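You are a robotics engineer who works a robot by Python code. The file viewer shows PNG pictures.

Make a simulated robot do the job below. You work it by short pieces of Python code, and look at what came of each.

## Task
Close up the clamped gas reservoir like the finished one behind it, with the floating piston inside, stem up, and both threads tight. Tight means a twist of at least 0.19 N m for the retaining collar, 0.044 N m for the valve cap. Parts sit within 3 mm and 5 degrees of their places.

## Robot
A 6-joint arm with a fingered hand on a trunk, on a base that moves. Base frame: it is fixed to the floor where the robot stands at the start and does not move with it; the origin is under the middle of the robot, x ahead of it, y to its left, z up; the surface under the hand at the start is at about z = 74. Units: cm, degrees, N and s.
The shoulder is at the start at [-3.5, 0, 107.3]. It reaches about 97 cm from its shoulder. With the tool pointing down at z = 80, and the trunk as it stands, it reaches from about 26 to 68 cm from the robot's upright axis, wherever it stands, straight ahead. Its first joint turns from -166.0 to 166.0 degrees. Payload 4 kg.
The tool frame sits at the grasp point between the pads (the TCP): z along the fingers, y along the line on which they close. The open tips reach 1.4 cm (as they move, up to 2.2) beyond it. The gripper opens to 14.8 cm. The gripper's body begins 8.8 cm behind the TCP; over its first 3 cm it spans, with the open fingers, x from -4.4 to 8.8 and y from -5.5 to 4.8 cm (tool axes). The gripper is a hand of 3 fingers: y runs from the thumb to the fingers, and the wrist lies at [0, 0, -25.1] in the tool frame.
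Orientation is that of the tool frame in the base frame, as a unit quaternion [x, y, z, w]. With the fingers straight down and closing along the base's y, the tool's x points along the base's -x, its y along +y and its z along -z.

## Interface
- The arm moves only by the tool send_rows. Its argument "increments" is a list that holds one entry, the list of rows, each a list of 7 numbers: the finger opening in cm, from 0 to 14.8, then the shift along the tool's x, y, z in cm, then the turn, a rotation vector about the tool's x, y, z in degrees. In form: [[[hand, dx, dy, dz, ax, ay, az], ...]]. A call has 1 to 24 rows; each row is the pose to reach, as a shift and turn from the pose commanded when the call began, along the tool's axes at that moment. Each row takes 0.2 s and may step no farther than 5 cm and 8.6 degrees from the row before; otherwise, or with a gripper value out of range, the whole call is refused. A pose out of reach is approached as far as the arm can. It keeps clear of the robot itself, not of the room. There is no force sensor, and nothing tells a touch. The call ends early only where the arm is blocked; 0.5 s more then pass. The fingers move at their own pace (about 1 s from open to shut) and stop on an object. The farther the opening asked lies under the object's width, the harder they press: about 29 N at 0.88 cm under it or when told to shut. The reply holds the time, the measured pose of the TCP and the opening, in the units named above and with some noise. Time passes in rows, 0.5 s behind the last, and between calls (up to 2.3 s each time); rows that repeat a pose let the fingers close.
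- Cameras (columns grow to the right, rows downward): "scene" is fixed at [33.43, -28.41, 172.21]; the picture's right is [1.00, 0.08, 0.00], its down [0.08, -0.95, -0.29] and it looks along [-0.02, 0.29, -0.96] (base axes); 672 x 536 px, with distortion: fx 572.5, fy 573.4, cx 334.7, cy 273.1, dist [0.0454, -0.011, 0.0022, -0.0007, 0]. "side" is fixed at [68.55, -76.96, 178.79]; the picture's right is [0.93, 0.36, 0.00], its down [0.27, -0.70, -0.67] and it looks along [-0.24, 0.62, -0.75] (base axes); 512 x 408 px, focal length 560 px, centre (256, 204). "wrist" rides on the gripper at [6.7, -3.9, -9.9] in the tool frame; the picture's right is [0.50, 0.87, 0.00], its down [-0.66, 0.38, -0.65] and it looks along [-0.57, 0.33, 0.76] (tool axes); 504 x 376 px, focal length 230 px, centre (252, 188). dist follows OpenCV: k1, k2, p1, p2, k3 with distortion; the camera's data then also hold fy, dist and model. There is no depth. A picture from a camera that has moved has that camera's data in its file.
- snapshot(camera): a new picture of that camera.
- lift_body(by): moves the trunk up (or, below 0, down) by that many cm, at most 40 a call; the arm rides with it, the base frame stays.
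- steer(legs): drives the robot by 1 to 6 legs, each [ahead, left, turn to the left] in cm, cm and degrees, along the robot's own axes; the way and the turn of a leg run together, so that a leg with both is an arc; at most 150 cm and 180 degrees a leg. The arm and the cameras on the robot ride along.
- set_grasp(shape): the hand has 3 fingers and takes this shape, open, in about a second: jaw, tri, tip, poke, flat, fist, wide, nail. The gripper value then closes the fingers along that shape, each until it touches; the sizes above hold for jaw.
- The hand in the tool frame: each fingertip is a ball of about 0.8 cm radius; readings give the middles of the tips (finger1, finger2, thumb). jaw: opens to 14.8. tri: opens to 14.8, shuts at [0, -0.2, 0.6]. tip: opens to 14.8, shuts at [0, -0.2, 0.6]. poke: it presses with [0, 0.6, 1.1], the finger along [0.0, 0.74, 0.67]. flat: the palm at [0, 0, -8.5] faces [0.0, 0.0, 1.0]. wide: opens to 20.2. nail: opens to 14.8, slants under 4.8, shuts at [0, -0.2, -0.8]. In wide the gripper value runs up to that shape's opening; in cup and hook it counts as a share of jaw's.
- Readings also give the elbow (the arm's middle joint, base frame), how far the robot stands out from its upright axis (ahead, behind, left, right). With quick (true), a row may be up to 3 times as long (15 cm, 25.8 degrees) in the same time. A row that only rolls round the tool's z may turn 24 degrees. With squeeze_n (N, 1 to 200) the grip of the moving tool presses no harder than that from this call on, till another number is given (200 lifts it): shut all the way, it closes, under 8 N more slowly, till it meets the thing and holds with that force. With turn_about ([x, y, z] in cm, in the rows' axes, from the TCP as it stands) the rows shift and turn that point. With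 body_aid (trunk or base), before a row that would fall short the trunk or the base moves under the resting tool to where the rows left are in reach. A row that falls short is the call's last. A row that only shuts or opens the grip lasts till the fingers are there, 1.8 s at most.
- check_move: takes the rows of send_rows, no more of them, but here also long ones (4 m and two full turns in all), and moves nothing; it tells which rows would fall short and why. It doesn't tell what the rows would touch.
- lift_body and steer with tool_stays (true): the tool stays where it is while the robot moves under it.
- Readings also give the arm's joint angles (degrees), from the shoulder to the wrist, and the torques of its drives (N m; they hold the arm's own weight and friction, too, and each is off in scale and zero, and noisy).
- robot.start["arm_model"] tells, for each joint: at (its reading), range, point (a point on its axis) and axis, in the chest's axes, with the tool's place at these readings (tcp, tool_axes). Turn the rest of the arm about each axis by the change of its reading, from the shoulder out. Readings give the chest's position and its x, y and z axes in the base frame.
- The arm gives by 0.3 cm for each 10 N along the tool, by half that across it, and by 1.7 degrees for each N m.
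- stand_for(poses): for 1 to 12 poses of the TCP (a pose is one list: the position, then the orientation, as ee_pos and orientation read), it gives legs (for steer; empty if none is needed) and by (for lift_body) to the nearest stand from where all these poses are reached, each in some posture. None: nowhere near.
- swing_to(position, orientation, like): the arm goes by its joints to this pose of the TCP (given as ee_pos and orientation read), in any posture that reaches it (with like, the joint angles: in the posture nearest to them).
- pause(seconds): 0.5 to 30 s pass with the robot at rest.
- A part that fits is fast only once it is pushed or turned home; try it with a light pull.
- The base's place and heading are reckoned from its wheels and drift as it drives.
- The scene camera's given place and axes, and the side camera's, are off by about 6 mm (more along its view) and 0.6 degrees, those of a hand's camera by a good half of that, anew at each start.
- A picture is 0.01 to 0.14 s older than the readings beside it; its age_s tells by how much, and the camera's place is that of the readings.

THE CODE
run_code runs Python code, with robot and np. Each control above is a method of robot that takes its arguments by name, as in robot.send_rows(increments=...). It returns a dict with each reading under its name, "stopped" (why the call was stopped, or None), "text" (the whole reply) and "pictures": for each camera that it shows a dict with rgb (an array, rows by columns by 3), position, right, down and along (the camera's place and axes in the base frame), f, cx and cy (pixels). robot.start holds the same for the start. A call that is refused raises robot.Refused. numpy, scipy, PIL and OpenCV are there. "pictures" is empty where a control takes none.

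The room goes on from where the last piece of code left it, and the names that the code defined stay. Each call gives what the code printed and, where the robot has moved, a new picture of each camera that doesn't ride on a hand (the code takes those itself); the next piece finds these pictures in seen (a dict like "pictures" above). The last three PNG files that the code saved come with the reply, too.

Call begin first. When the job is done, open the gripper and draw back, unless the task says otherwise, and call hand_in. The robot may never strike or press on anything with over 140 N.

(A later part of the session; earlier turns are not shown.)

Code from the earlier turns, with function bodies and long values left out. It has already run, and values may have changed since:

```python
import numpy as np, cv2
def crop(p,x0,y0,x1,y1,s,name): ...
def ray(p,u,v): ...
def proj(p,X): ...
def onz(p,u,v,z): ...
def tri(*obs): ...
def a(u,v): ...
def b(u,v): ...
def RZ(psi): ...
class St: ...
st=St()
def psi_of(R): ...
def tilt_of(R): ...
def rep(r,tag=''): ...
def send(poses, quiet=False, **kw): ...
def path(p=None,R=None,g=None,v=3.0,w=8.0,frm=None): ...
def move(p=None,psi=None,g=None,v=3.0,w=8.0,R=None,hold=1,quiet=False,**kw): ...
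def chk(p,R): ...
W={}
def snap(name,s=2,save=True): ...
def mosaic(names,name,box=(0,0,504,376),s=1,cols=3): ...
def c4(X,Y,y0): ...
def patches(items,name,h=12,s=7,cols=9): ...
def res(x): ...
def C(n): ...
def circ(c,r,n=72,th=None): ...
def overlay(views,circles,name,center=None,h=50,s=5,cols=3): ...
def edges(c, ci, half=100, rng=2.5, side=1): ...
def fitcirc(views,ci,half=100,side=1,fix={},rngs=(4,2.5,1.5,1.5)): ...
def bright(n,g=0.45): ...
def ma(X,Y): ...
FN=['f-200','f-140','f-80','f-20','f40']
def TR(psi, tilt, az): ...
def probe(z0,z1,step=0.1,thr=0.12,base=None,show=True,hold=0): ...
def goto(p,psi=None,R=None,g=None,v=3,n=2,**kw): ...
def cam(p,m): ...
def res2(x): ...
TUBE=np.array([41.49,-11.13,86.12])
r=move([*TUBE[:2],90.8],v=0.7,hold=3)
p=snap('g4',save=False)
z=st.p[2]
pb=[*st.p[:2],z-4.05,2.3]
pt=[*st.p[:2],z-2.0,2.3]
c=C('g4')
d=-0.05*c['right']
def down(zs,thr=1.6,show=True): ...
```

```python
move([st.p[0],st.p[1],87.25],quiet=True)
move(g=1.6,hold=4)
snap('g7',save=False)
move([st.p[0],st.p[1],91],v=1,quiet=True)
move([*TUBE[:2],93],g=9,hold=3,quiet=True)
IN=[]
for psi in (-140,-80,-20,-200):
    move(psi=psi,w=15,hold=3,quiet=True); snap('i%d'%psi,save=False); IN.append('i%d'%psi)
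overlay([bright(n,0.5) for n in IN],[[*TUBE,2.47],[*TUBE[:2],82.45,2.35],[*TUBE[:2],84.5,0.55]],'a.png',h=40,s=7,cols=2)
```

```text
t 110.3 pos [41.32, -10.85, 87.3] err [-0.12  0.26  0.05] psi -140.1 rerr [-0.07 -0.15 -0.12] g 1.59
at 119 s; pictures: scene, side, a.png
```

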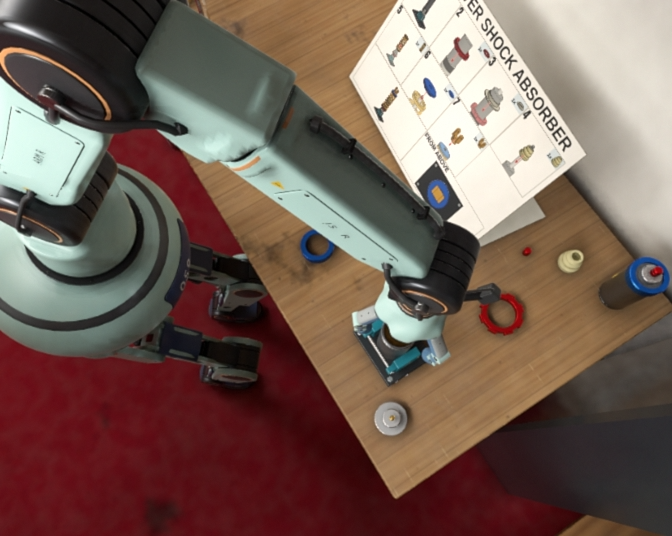

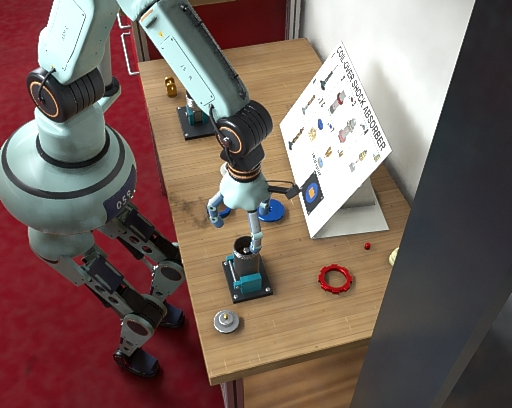

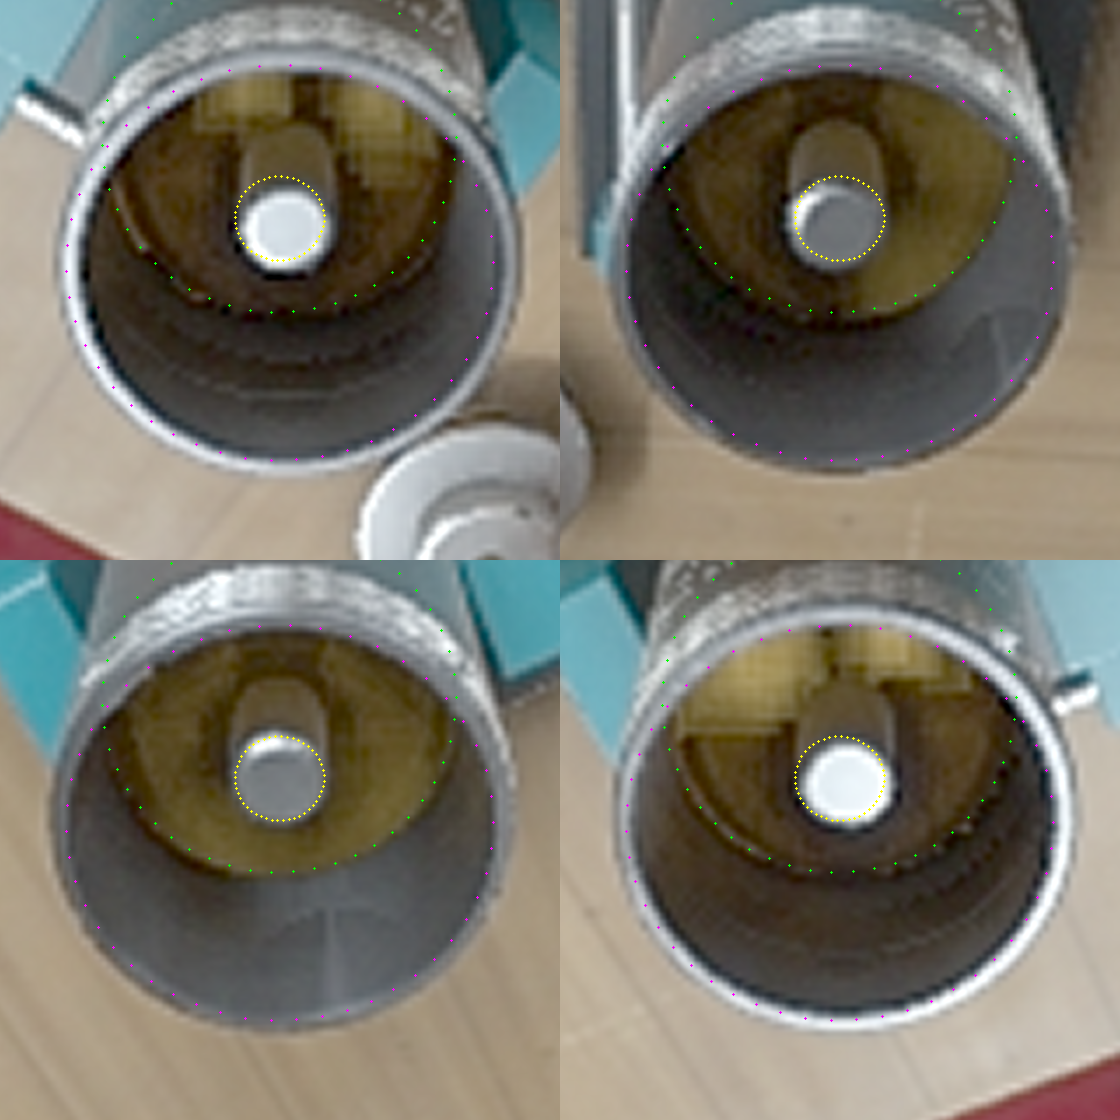

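```python
Xs,e=tri((C('i-140'),*(proj(C('i-140'),TUBE)[0]-40+np.array([285,231])/7)),(C('i-80'),*(proj(C('i-80'),TUBE)[0]-40+np.array([838-560,228])/7)),(C('i-20'),*(proj(C('i-20'),TUBE)[0]-40+np.array([278,786-560])/7)),(C('i-200'),*(proj(C('i-200'),TUBE)[0]-40+np.array([846-560,787-560])/7)))
print('stem top',Xs,e)
fl=fitcirc(FN+['e-80','e-200','e-260'],[41.58,-23.27,75.3,2.6],half=110,rngs=(1.5,1.5))
bo=fitcirc(FN+['e-80','e-200','e-260'],[41.58,-23.27,76.45,1.45],half=130,rngs=(1.5,1.5))
EC=(fl[:2]+bo[:2])/2
move([*EC,93],psi=-200,g=4.6,quiet=True)
move(psi=-260,w=15,quiet=True)
move([*EC,80],v=2,hold=3)
snap('h0',save=False)
overlay(['h0','z0'],[fl,bo,[*EC,77.65,0.35],[*EC,74.05,2.4]],'a.png',h=65,s=6,cols=2)
```

```text
stem top [ 41.5  -11.18  84.7 ] [0.04, 0.02, 0.03, 0.03]
circle [41.623, -23.258, 75.269, 2.603] mad 0.037 355
circle [41.622, -23.23, 76.398, 1.424] mad 0.049 324
 t 124.5 pos [41.46, -23.26, 80.02] err [-0.16 -0.02  0.02] psi 100.1 rerr [-0.09  0.07  0.07] g 4.62
at 125 s; pictures: scene, side, a.png
```

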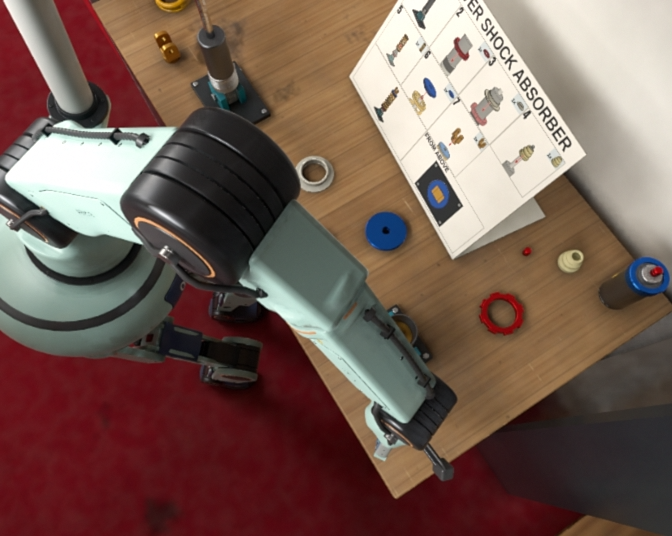

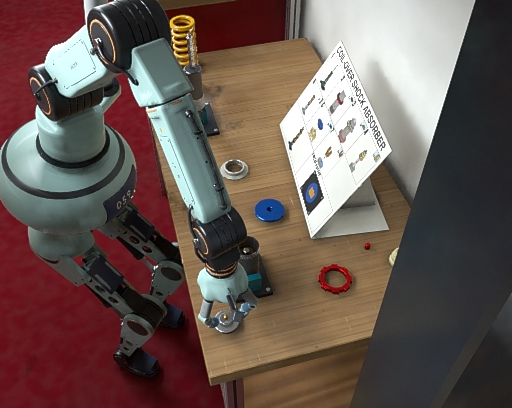

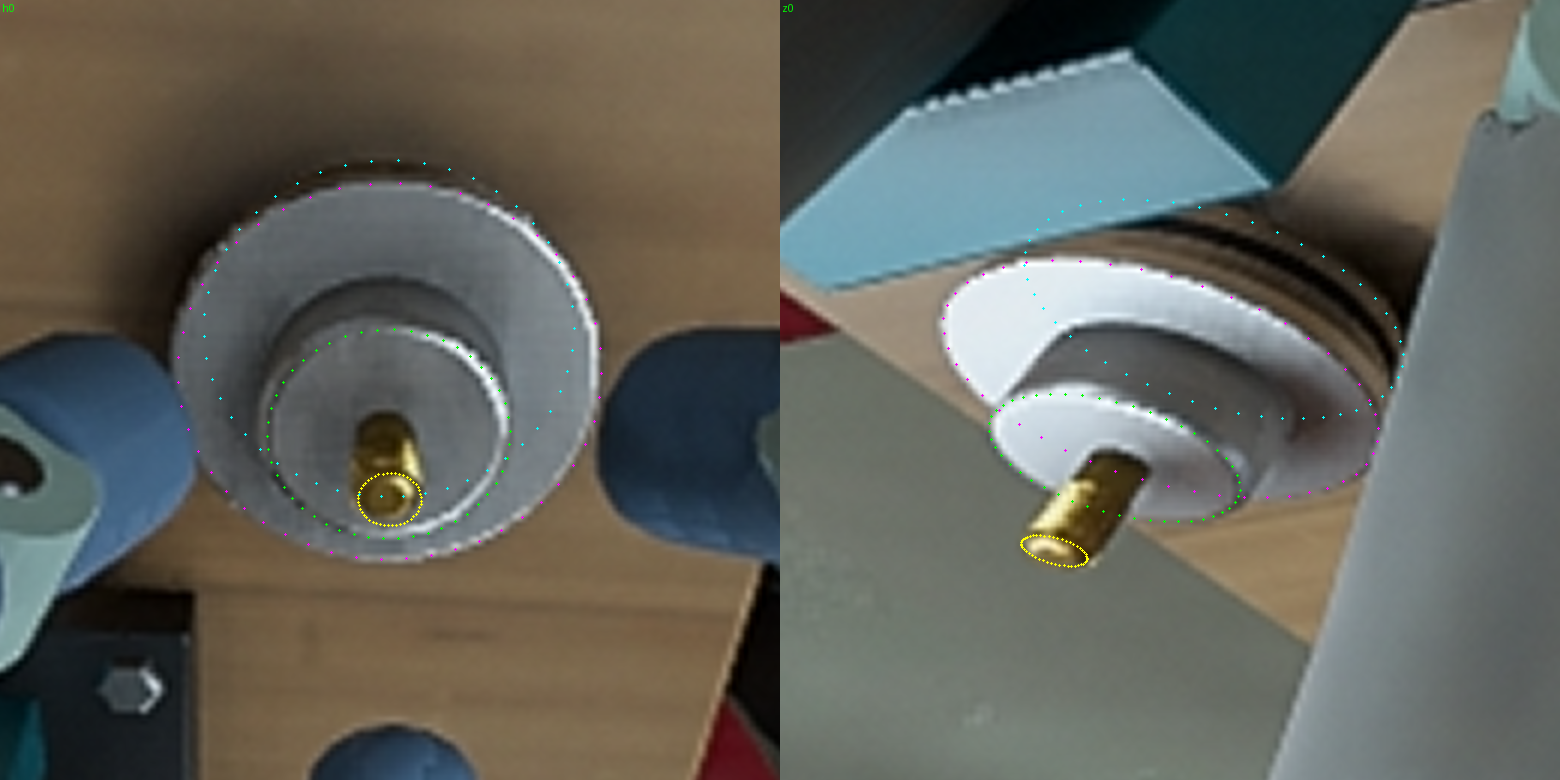

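```python
move([*EC,77.3],v=1,g=4.0,hold=1,quiet=True)
down([77.1,76.95,76.8])
snap('h1',save=False)
r=move(g=0,hold=5,squeeze_n=12); print(r['fingertips'],r['joint torques'])
snap('h2',save=False)
r=move([*EC,79],v=0.5,hold=2); print(r['fingertips'])
snap('h3',save=False)
mosaic(['h1','h2','h3'],'a.png',(182,90,322,240),3.6)
```

```text
z 77.10 err [-0.04  0.03  0.12] tq [1.3, -20.93, -0.72, -4.8, 0.04, -0.04, -0.14] g 3.83
z 76.95 err [0.08 0.08 0.01] tq [1.25, -20.89, -0.73, -5.06, -0.06, 0.05, -0.05] g 3.83
z 76.80 err [0.04 0.07 0.13] tq [1.41, -19.87, -0.66, -4.23, -0.01, -0.1, -0.04] g 3.82
 t 128.5 pos [41.64, -23.17, 76.98] err [0.02 0.07 0.18] psi 100.1 rerr [-0.24 -0.1   0.14] g 3.3 
[[2.4, 1.2, 0.67], [-2.38, 1.4, 0.71], [0.0, -2.55, 0.64]] [1.3, -19.54, -0.85, -4.08, 0.05, -0.11, -0.08]
 t 130.0 pos [41.52, -23.12, 79.1] err [-0.1   0.12  0.1 ] psi 100.1 rerr [-0.15 -0.18  0.14] g 3.3 
[[2.4, 1.2, 0.67], [-2.28, 1.45, 0.7], [0.06, -2.41, 0.66]]
at 130 s; pictures: scene, side, a.png
```

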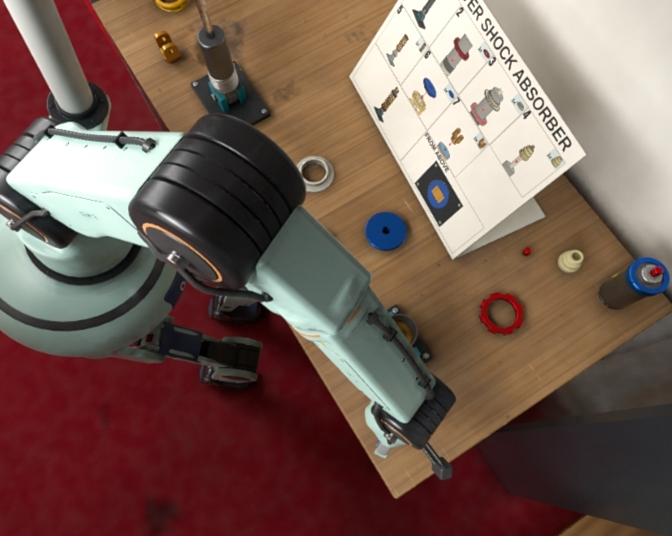

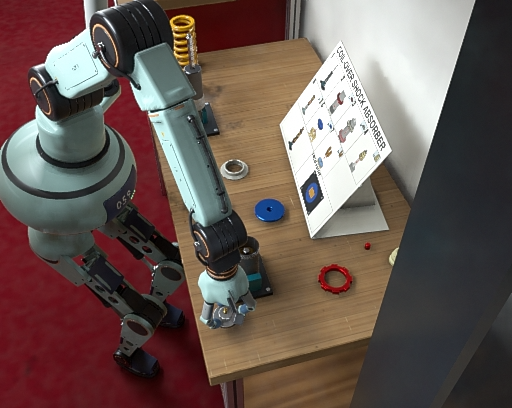

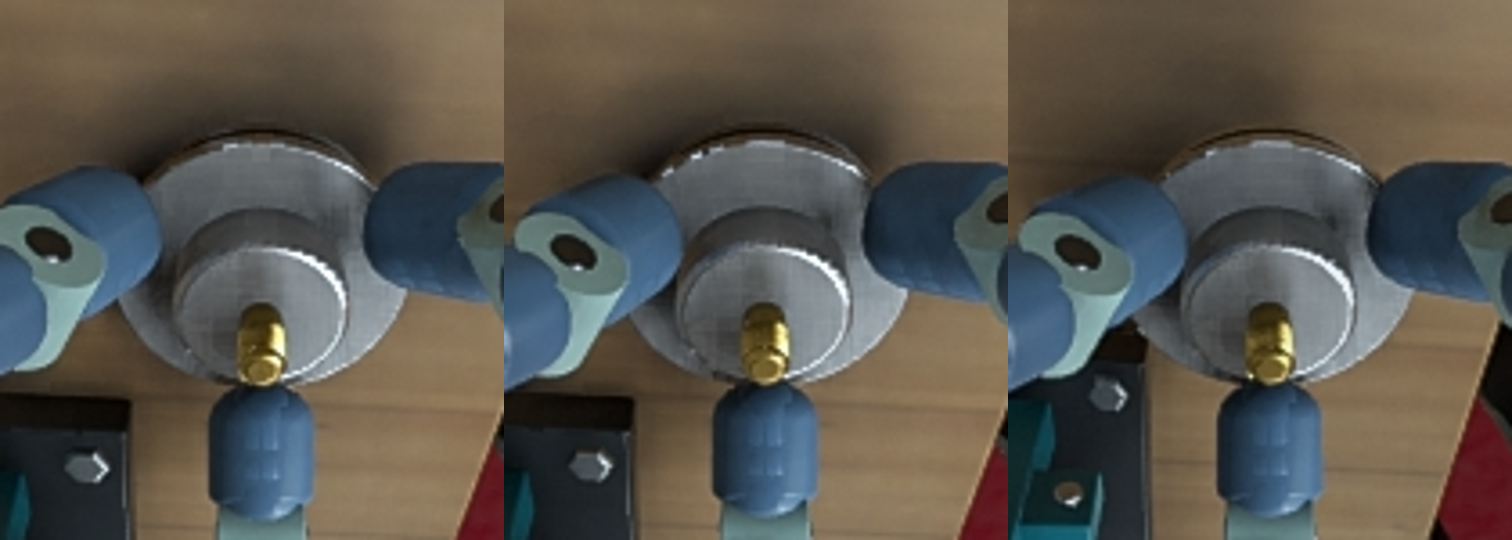

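```python
crop(W['h3'],172,100,332,240,7,'a.png')
crop(seen['side'],190,280,270,350,12,'b.png')
p=W['h3'];c=C('h3')
cs=[[*EC,75.27+2.15,2.6],[*EC,76.42+2.15,1.45]]+[[*(p['cp']+p['cR'].apply(t)),0.8] for t in p['tips']]
overlay(['h3'],cs,'c.png',h=80,s=6,cols=1)
```

```text
at 130 s; pictures: a.png, b.png, c.png
```

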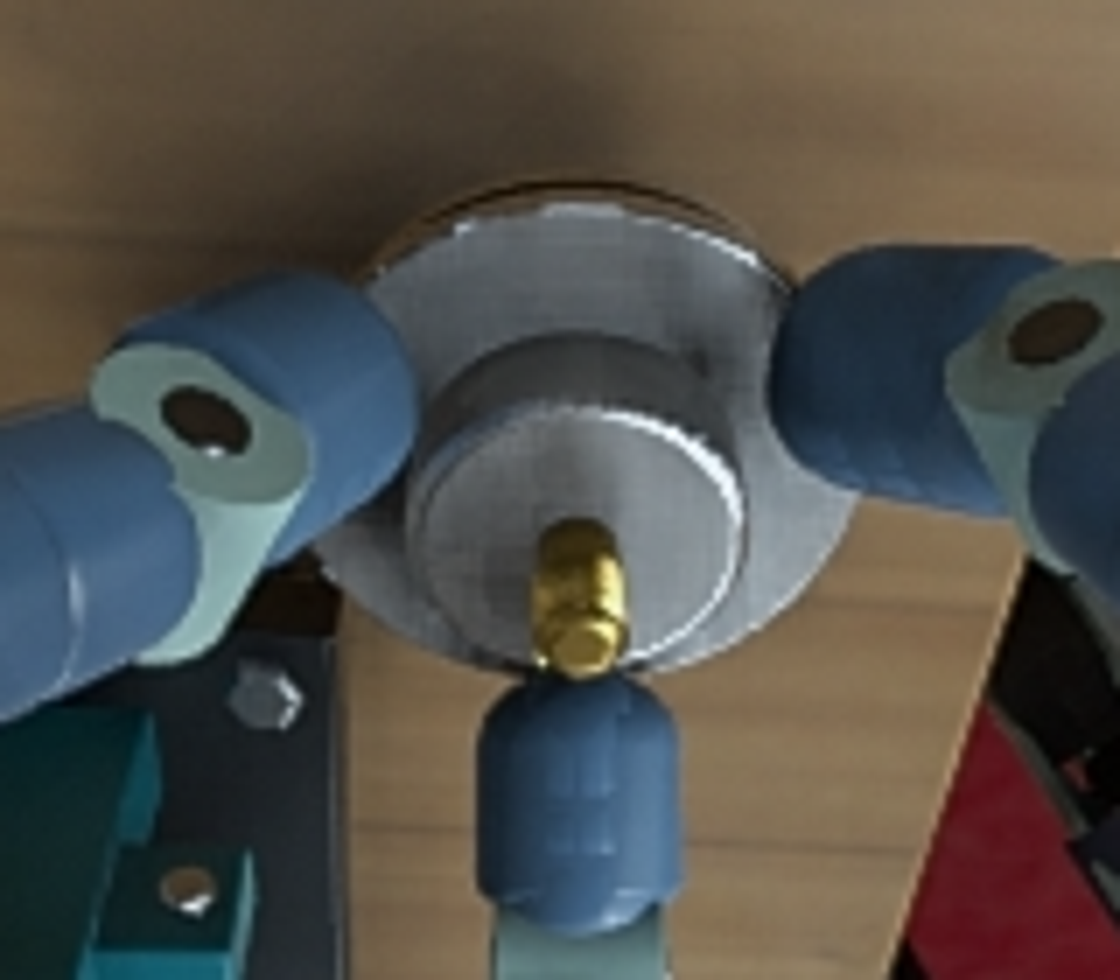

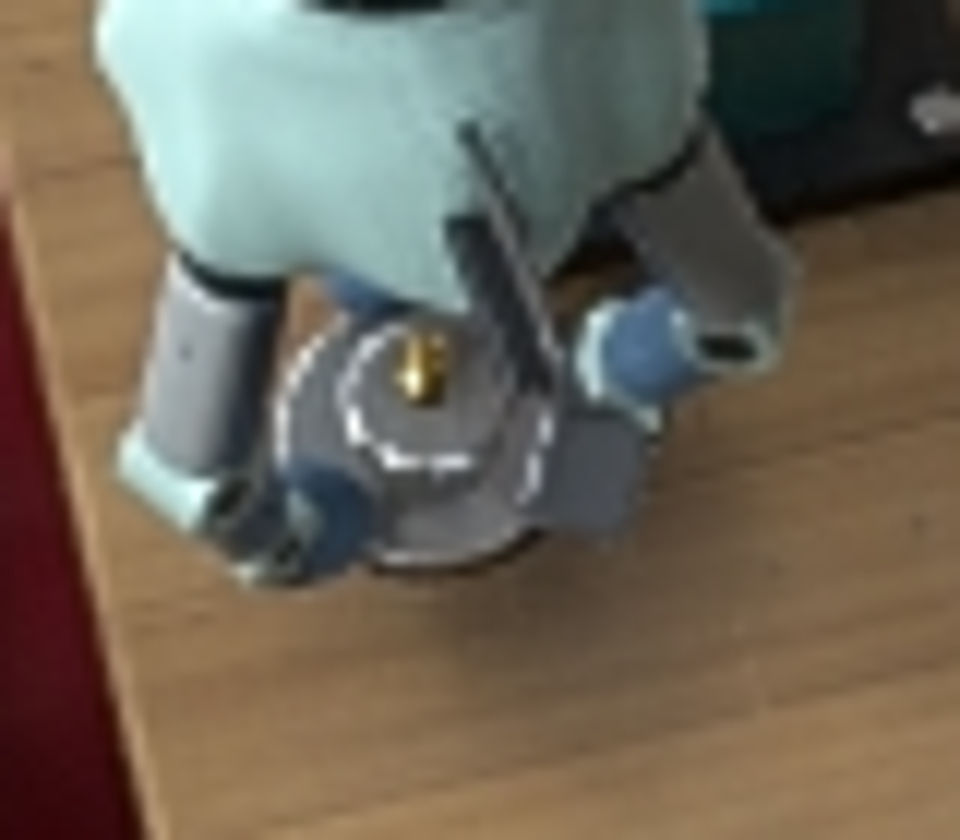

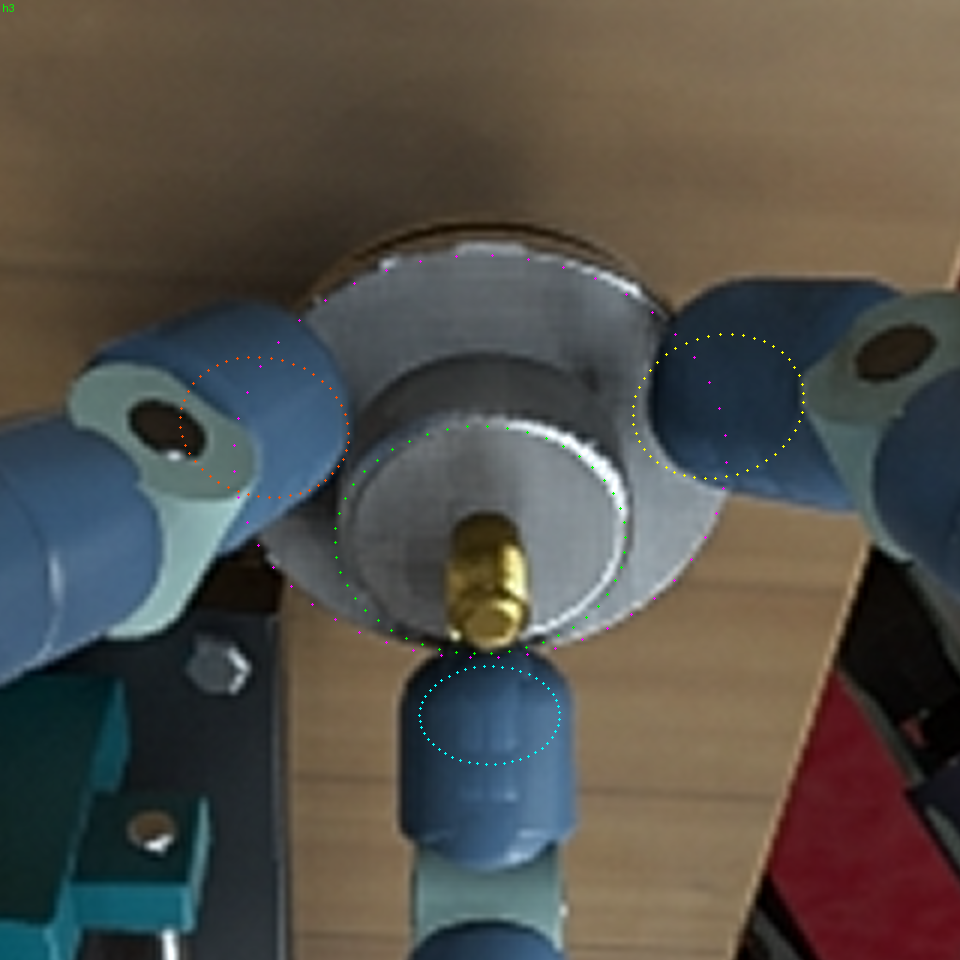

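```python
move([*EC,76.9],v=0.5,hold=2,quiet=True)
move(g=4.2,hold=3,quiet=True)
move([*EC,77.05],hold=2,quiet=True)
snap('h1',save=False)
r=move(g=0,hold=5,squeeze_n=12); print(r['fingertips'],r['joint torques'])
snap('h2',save=False)
mosaic(['h1','h2'],'a.png',(182,90,322,240),5,cols=2)
```

```text
t 135.8 pos [41.49, -23.11, 77.14] err [-0.13  0.13  0.09] psi 100.1 rerr [-0.06 -0.25  0.14] g 2.7 
[[1.74, 0.97, 0.5], [-1.64, 0.99, 0.59], [0.03, -1.98, 0.55]] [1.59, -21.06, -0.67, -4.8, -0.04, 0.06, -0.09]
at 136 s; pictures: scene, side, a.png
```

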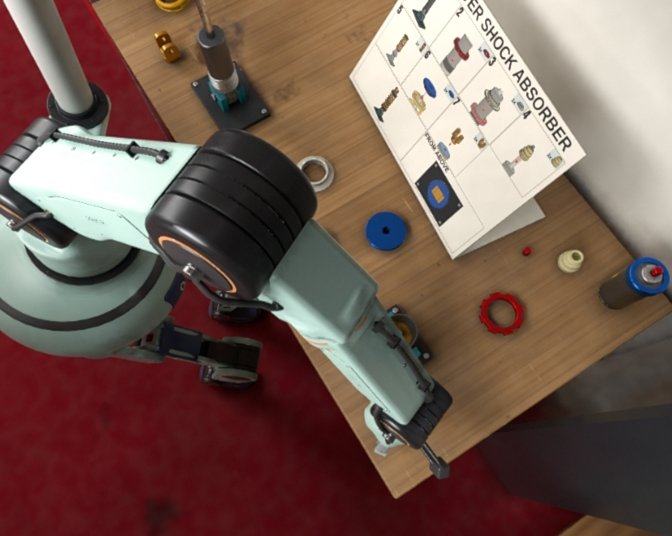

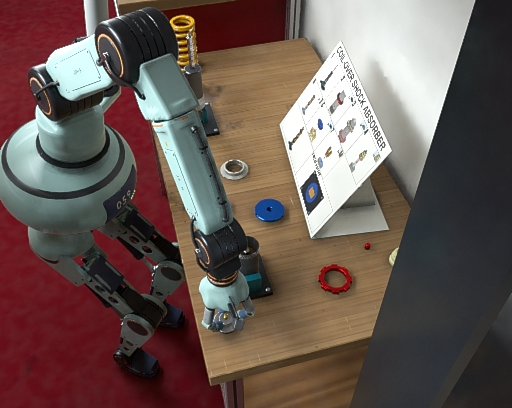

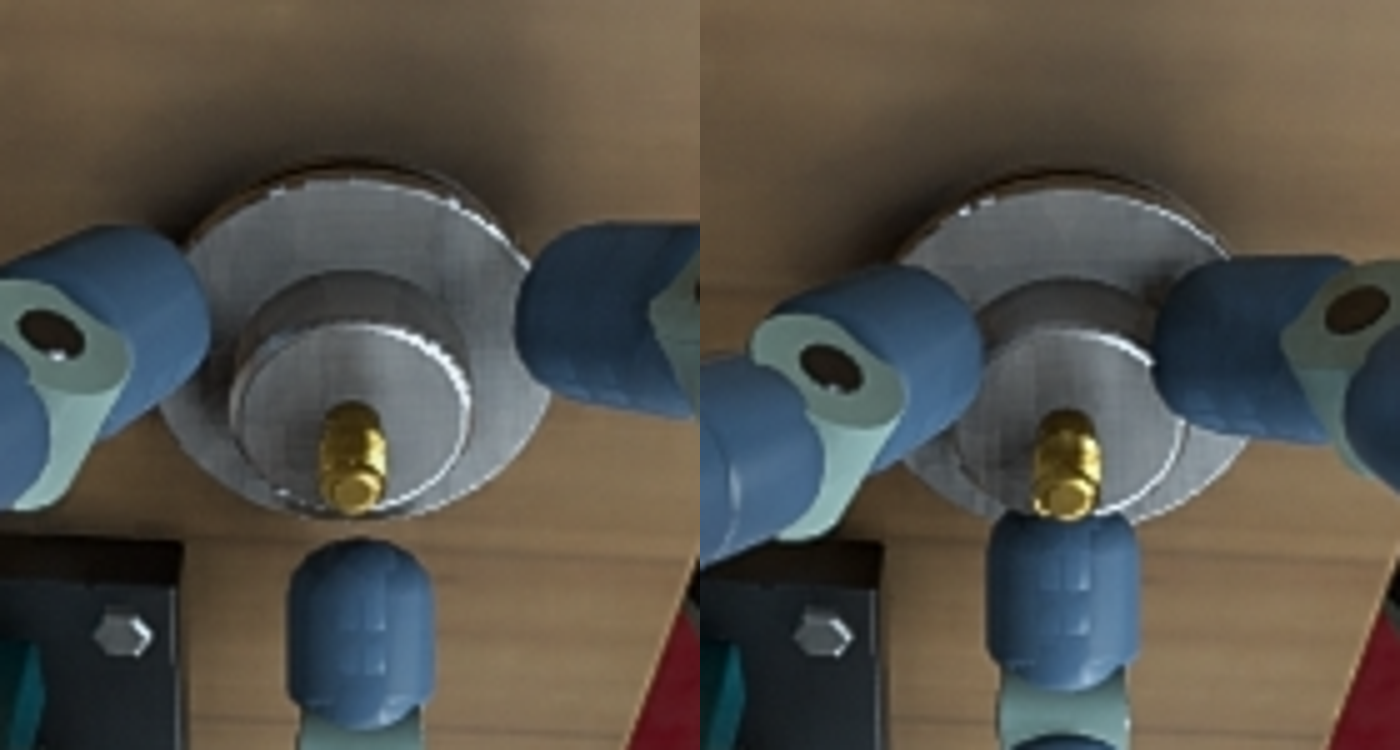

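```python
r=move([*EC,79],v=0.5,hold=2); print(r['fingertips'])
snap('h3',save=False)
robot.pause(seconds=1.5)
snap('h4',save=False)
mosaic(['h2','h3','h4'],'a.png',(182,90,322,240),3.6)
dz=79-77.05
overlay(['h4'],[[*EC,75.27+dz,2.6],[*EC,76.42+dz,1.45],[*EC,77.65+dz,.35]],'b.png',h=60,s=8,cols=1)
```

```text
t 137.3 pos [41.61, -23.11, 79.04] err [-0.01  0.13  0.04] psi 100.1 rerr [-0.15 -0.18  0.14] g 2.69 
[[1.86, 1.14, 0.48], [-1.64, 0.99, 0.59], [0.03, -1.98, 0.55]]
at 139 s; pictures: scene, side, a.png, b.png
```

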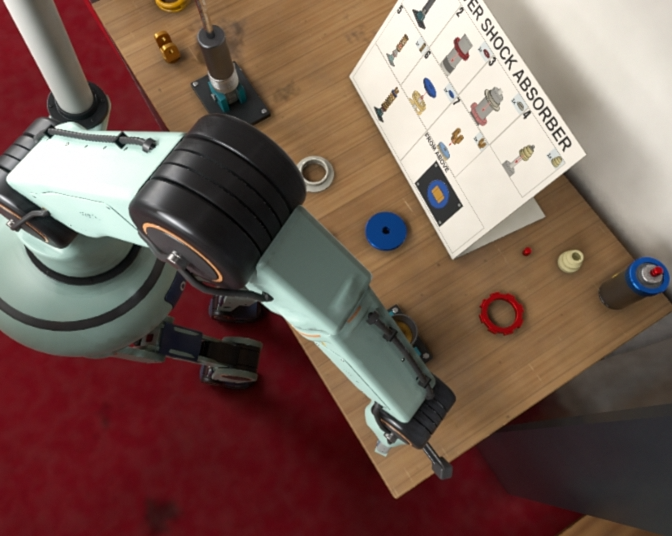

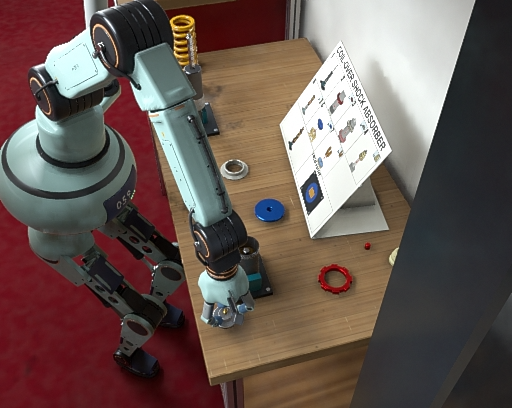

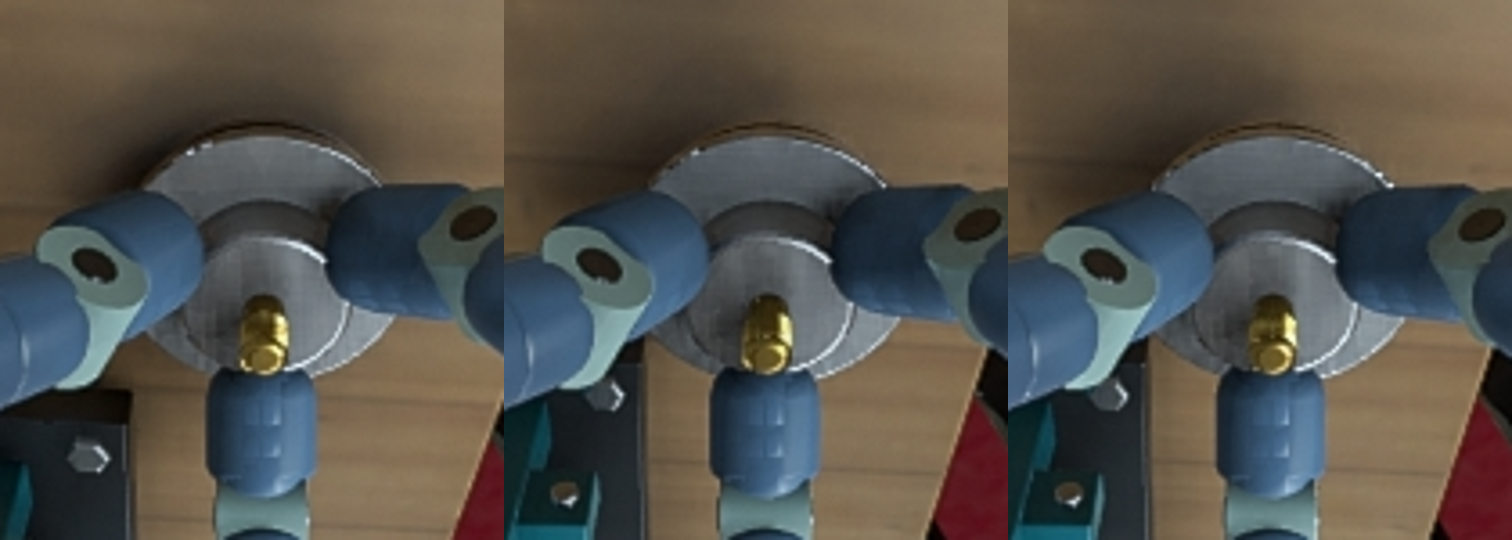

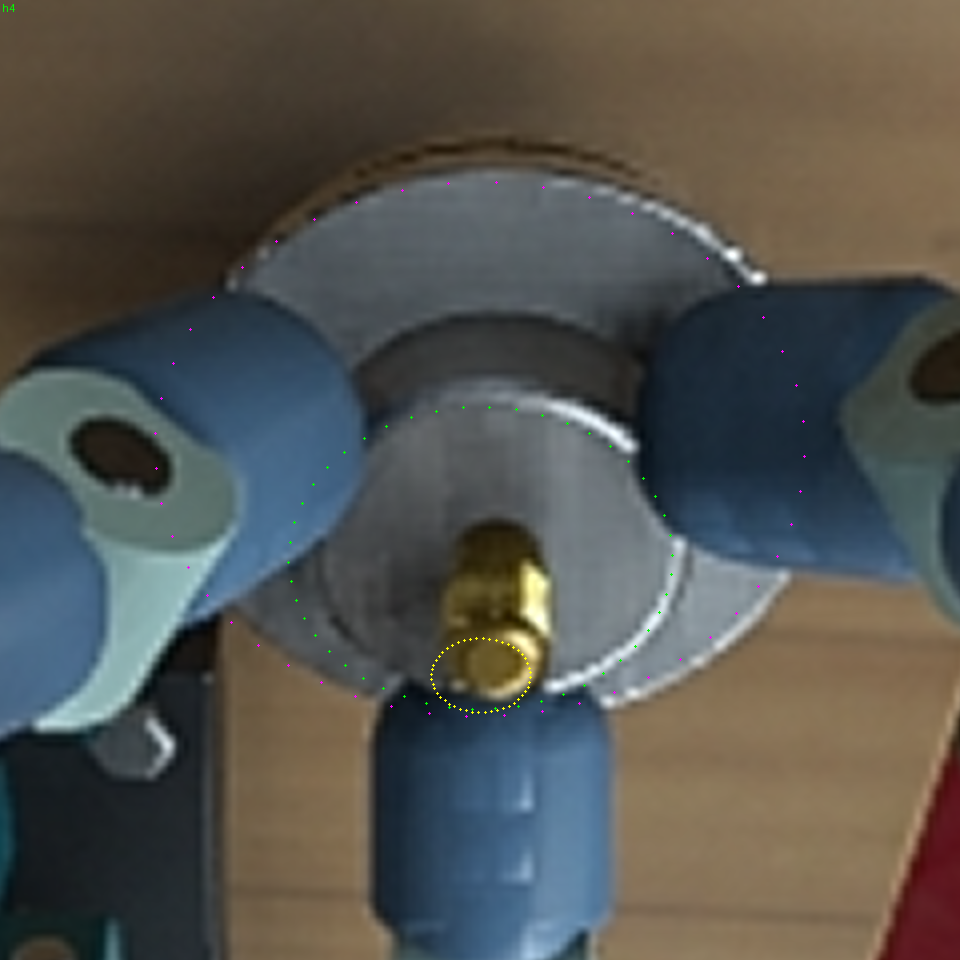

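```python
move([*EC,92],v=1.5,quiet=True)
move(psi=-140,w=10,quiet=True)
move([*TUBE[:2],92],v=1.5,quiet=True)
r=move([*TUBE[:2],90.6],v=0.7,hold=3); print(r['joint torques'])
p=snap('h5',save=False); z=st.p[2]
f1=fitcirc(['h5'],[*st.p[:2],z-1.78,2.62],half=50,side=-1,fix={2:z-1.78,3:2.62},rngs=(2,1.5))
t1=fitcirc(['h5'],[*TUBE,2.47],half=75,side=-1,fix={2:TUBE[2],3:2.47},rngs=(1.5,1.2))
overlay(['h5'],[f1,t1,[*t1[:3],2.64],[*f1[:2],z-0.63,1.45],[*f1[:2],z+0.6,.35]],'a.png',center=[*st.p[:2],z-2.5],h=65,s=8,cols=1)
```

```text
t 147.8 pos [41.49, -10.98, 90.6] err [0.   0.15 0.  ] psi -140.1 rerr [ 0.19 -0.18 -0.12] g 2.58 
[0.79, -17.67, -0.79, -5.97, 0.02, 0.05, -0.08]
circle [41.644, -11.136, 88.82, 2.62] mad 0.022 17
circle [41.491, -11.164, 86.12, 2.47] mad 0.010 23
at 148 s; pictures: scene, side, a.png
```

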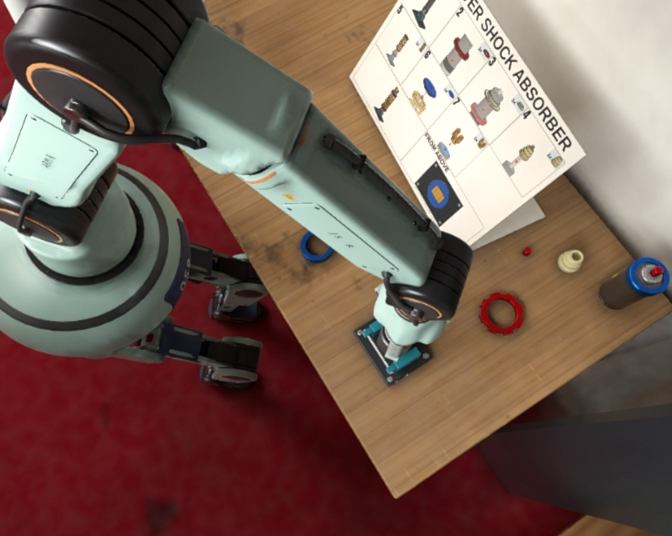

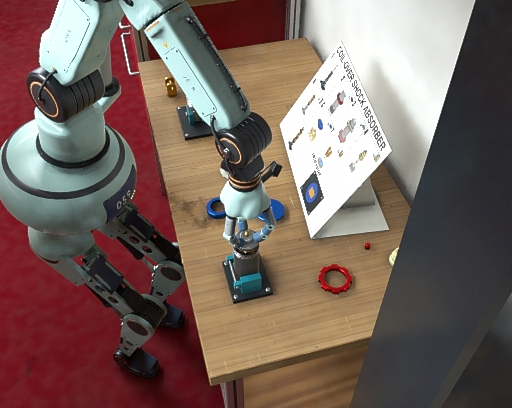

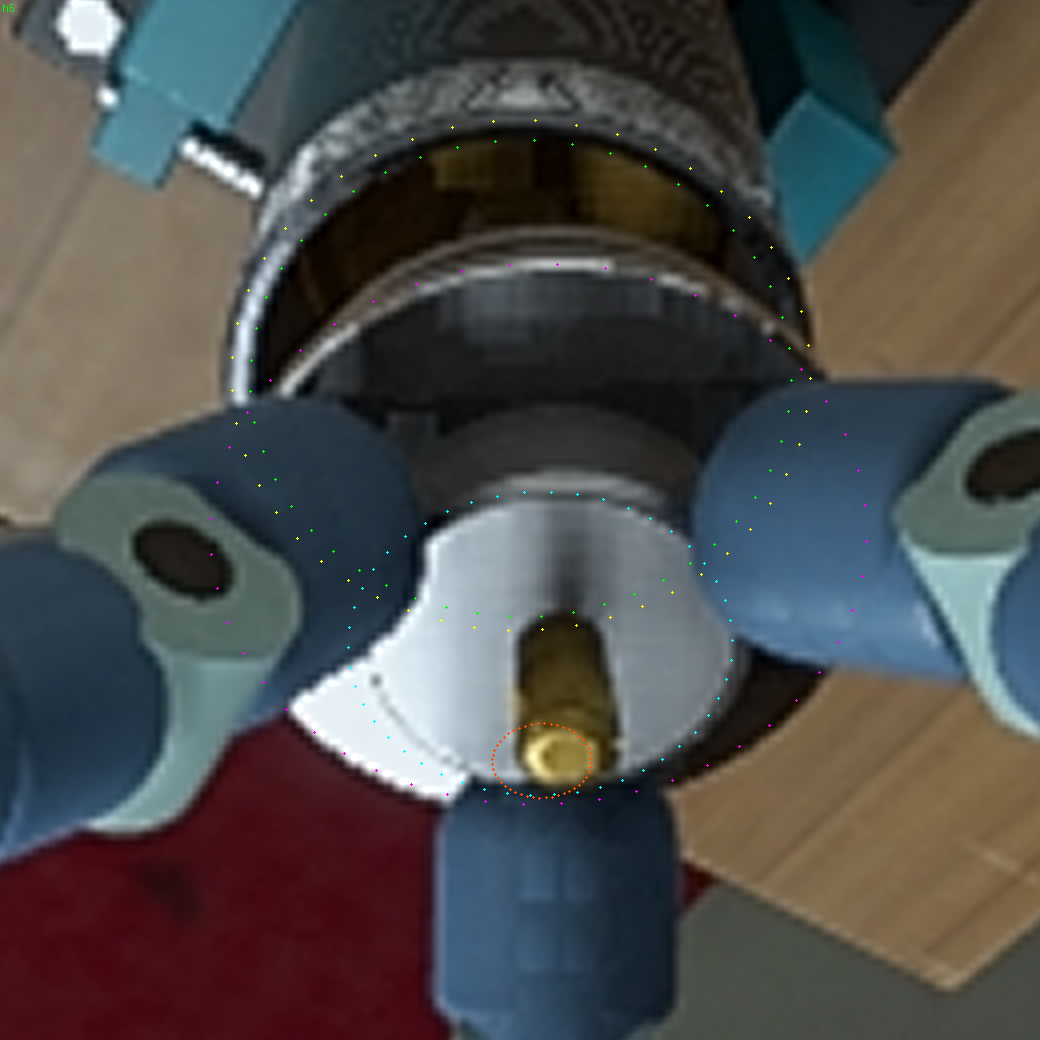

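```python
print(st.last['fingertips'])
r=robot.pause(seconds=1.5); print(r['fingertips'])
p=snap('h6',save=False)
mosaic(['h4','h5','h6'],'b.png',(192,90,322,230),4)
def capfit(n,show='a.png'):
    p=W[n]; z=p['cp'][2]; c=C(n)
    x0=p['cp'][:2]+0.27*c['right'][:2]
    f=fitcirc([n],[*x0,z-1.78,2.62],half=180,side=-1,fix={2:z-1.78,3:2.62},rngs=(2,1.5))
    b=fitcirc([n],[*x0,z-0.63,1.45],half=180,side=-1,fix={2:z-0.63,3:1.45},rngs=(2,1.5))
    overlay([n],[f,[*TUBE,2.47],[*TUBE,2.64],b,[*b[:2],z+0.6,.35]],show,center=[*st.p[:2],z-2.5],h=65,s=8,cols=1)
    return f,b
f,b=capfit('h6')
```

```text
[[1.77, 1.26, 0.54], [-1.59, 1.34, 0.59], [0.03, -1.78, 0.43]]
[[1.66, 1.31, 0.55], [-1.69, 1.25, 0.54], [0.03, -1.78, 0.43]]
circle [41.685, -11.217, 88.82, 2.62] mad 0.028 45
circle [41.743, -11.229, 89.97, 1.45] mad 0.042 43
at 149 s; pictures: scene, side, b.png, a.png
```

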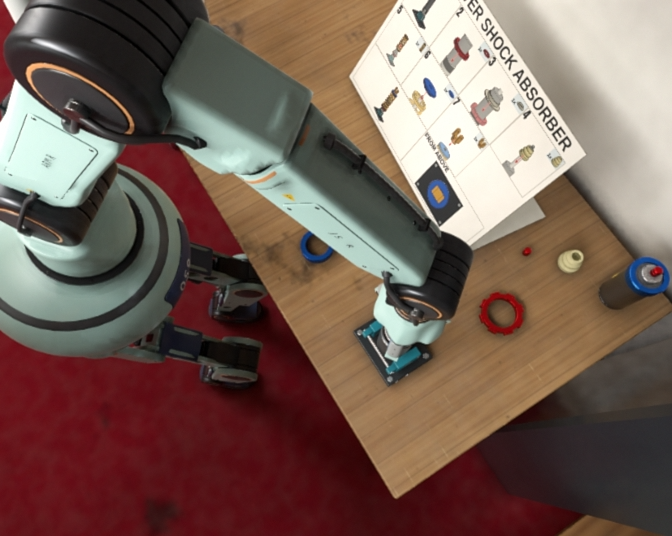

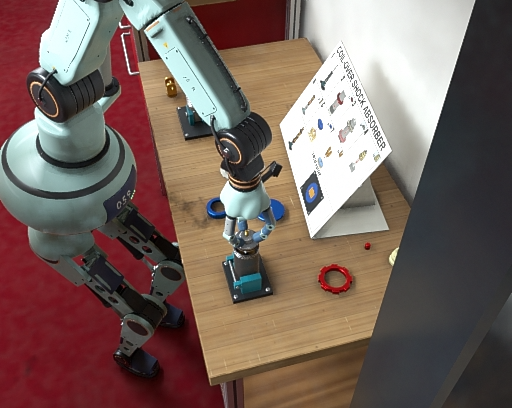

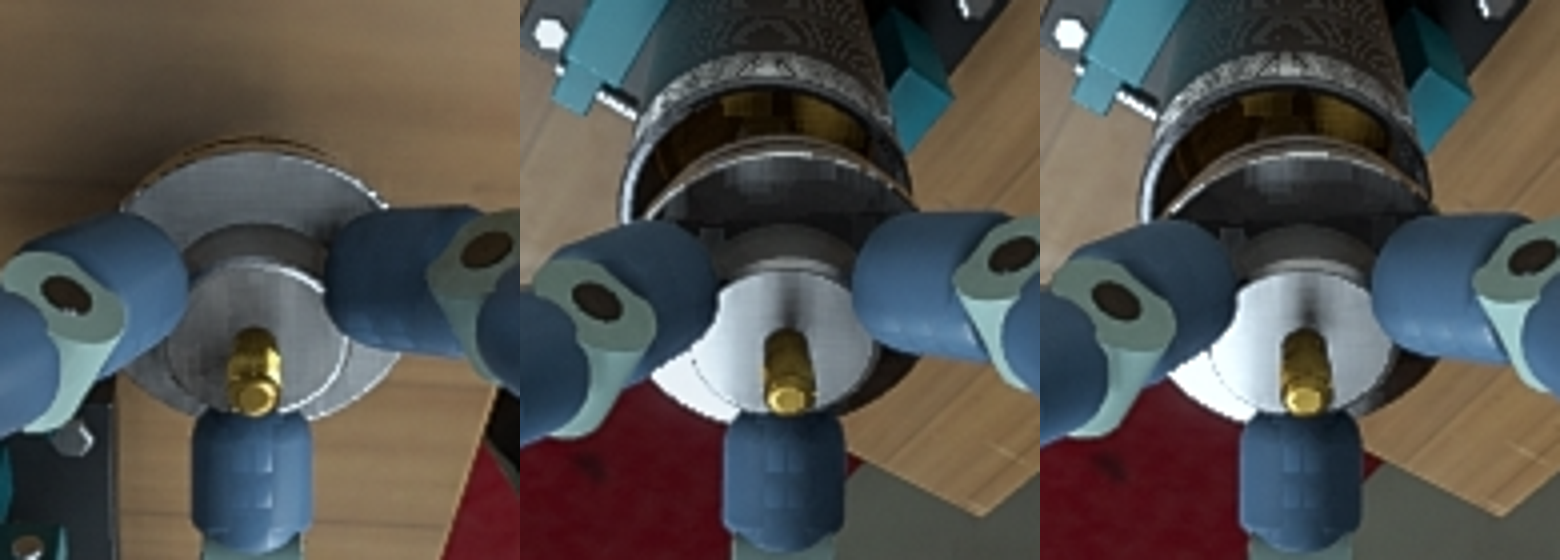

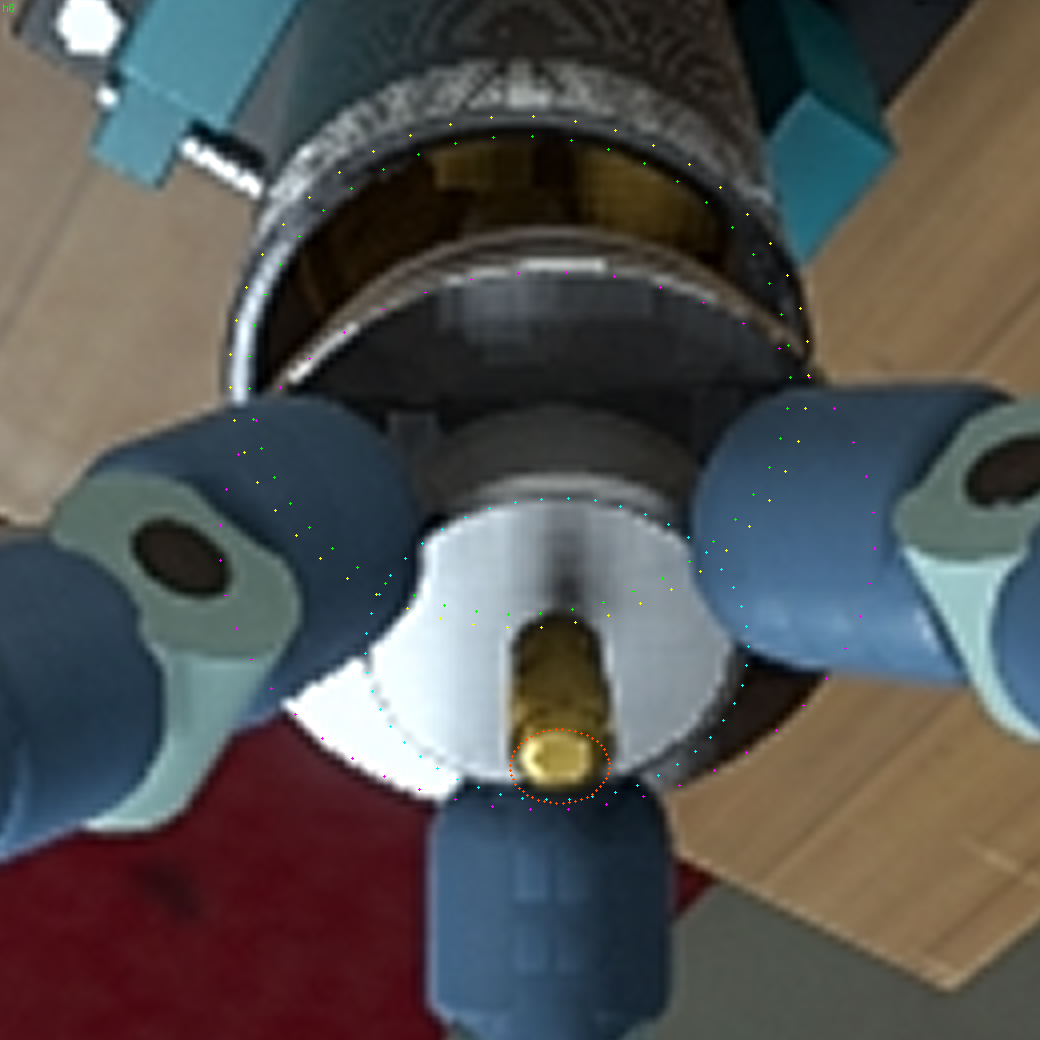

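```python
move([st.p[0]-0.21,st.p[1]+0.03,89.5],v=0.5,hold=2,quiet=True)
snap('h7',save=False); f,b=capfit('h7','b.png')
print('off',f[:2]-TUBE[:2],b[:2]-TUBE[:2])
zc=down([89.4,89.25,89.1,88.95,88.8,88.65,88.5,88.4,88.3,88.2,88.1,88.0,87.9],thr=1.5)
snap('h8',save=False); crop(W['h8'],172,85,332,245,6,'a.png')
```

```text
circle [41.449, -11.206, 87.72, 2.62] mad 0.023 42
circle [41.504, -11.197, 88.87, 1.45] mad 0.019 36
off [-0.04 -0.08] [ 0.01 -0.07]
z 89.40 err [ 0.15  0.1  -0.09] tq [0.78, -17.57, -0.68, -5.7, 0.04, 0.01, -0.09] g 2.63
z 89.25 err [-0.01  0.08 -0.02] tq [0.53, -17.46, -0.76, -5.52, -0.07, -0.01, -0.06] g 2.61
z 89.10 err [0.03 0.21 0.11] tq [1.2, -17.02, -0.79, -5.45, -0.11, -0.07, -0.09] g 2.6
z 88.95 err [0.03 0.11 0.15] tq [1.89, -16.63, -0.74, -5.58, -0.38, -0.13, -0.05] g 2.6
z 88.80 err [-0.03  0.24  0.11] tq [1.96, -16.54, -0.71, -4.87, -0.2, 0.17, -0.1] g 2.61
z 88.65 err [-0.03  0.18  0.11] tq [2.18, -16.85, -0.63, -5.49, -0.28, 0.15, -0.12] g 2.61
z 88.50 err [0.07 0.24 0.08] tq [1.26, -17.15, -0.59, -5.25, -0.32, 0.04, -0.02] g 2.61
z 88.40 err [-0.01  0.25  0.07] tq [1.99, -17.49, -0.66, -5.78, -0.33, -0.06, -0.13] g 2.61
z 88.30 err [0.01 0.21 0.14] tq [1.21, -17.01, -0.78, -5.32, -0.05, -0.04, -0.13] g 2.6
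z 88.20 err [0.01 0.2  0.2 ] tq [0.66, -16.61, -0.79, -4.75, -0.02, 0.1, -0.06] g 2.6
z 88.10 err [0.05 0.09 0.21] tq [0.78, -14.43, -0.77, -4.34, -0.15, -0.11, -0.09] g 2.61
contact
at 156 s; pictures: scene, side, b.png, a.png
```

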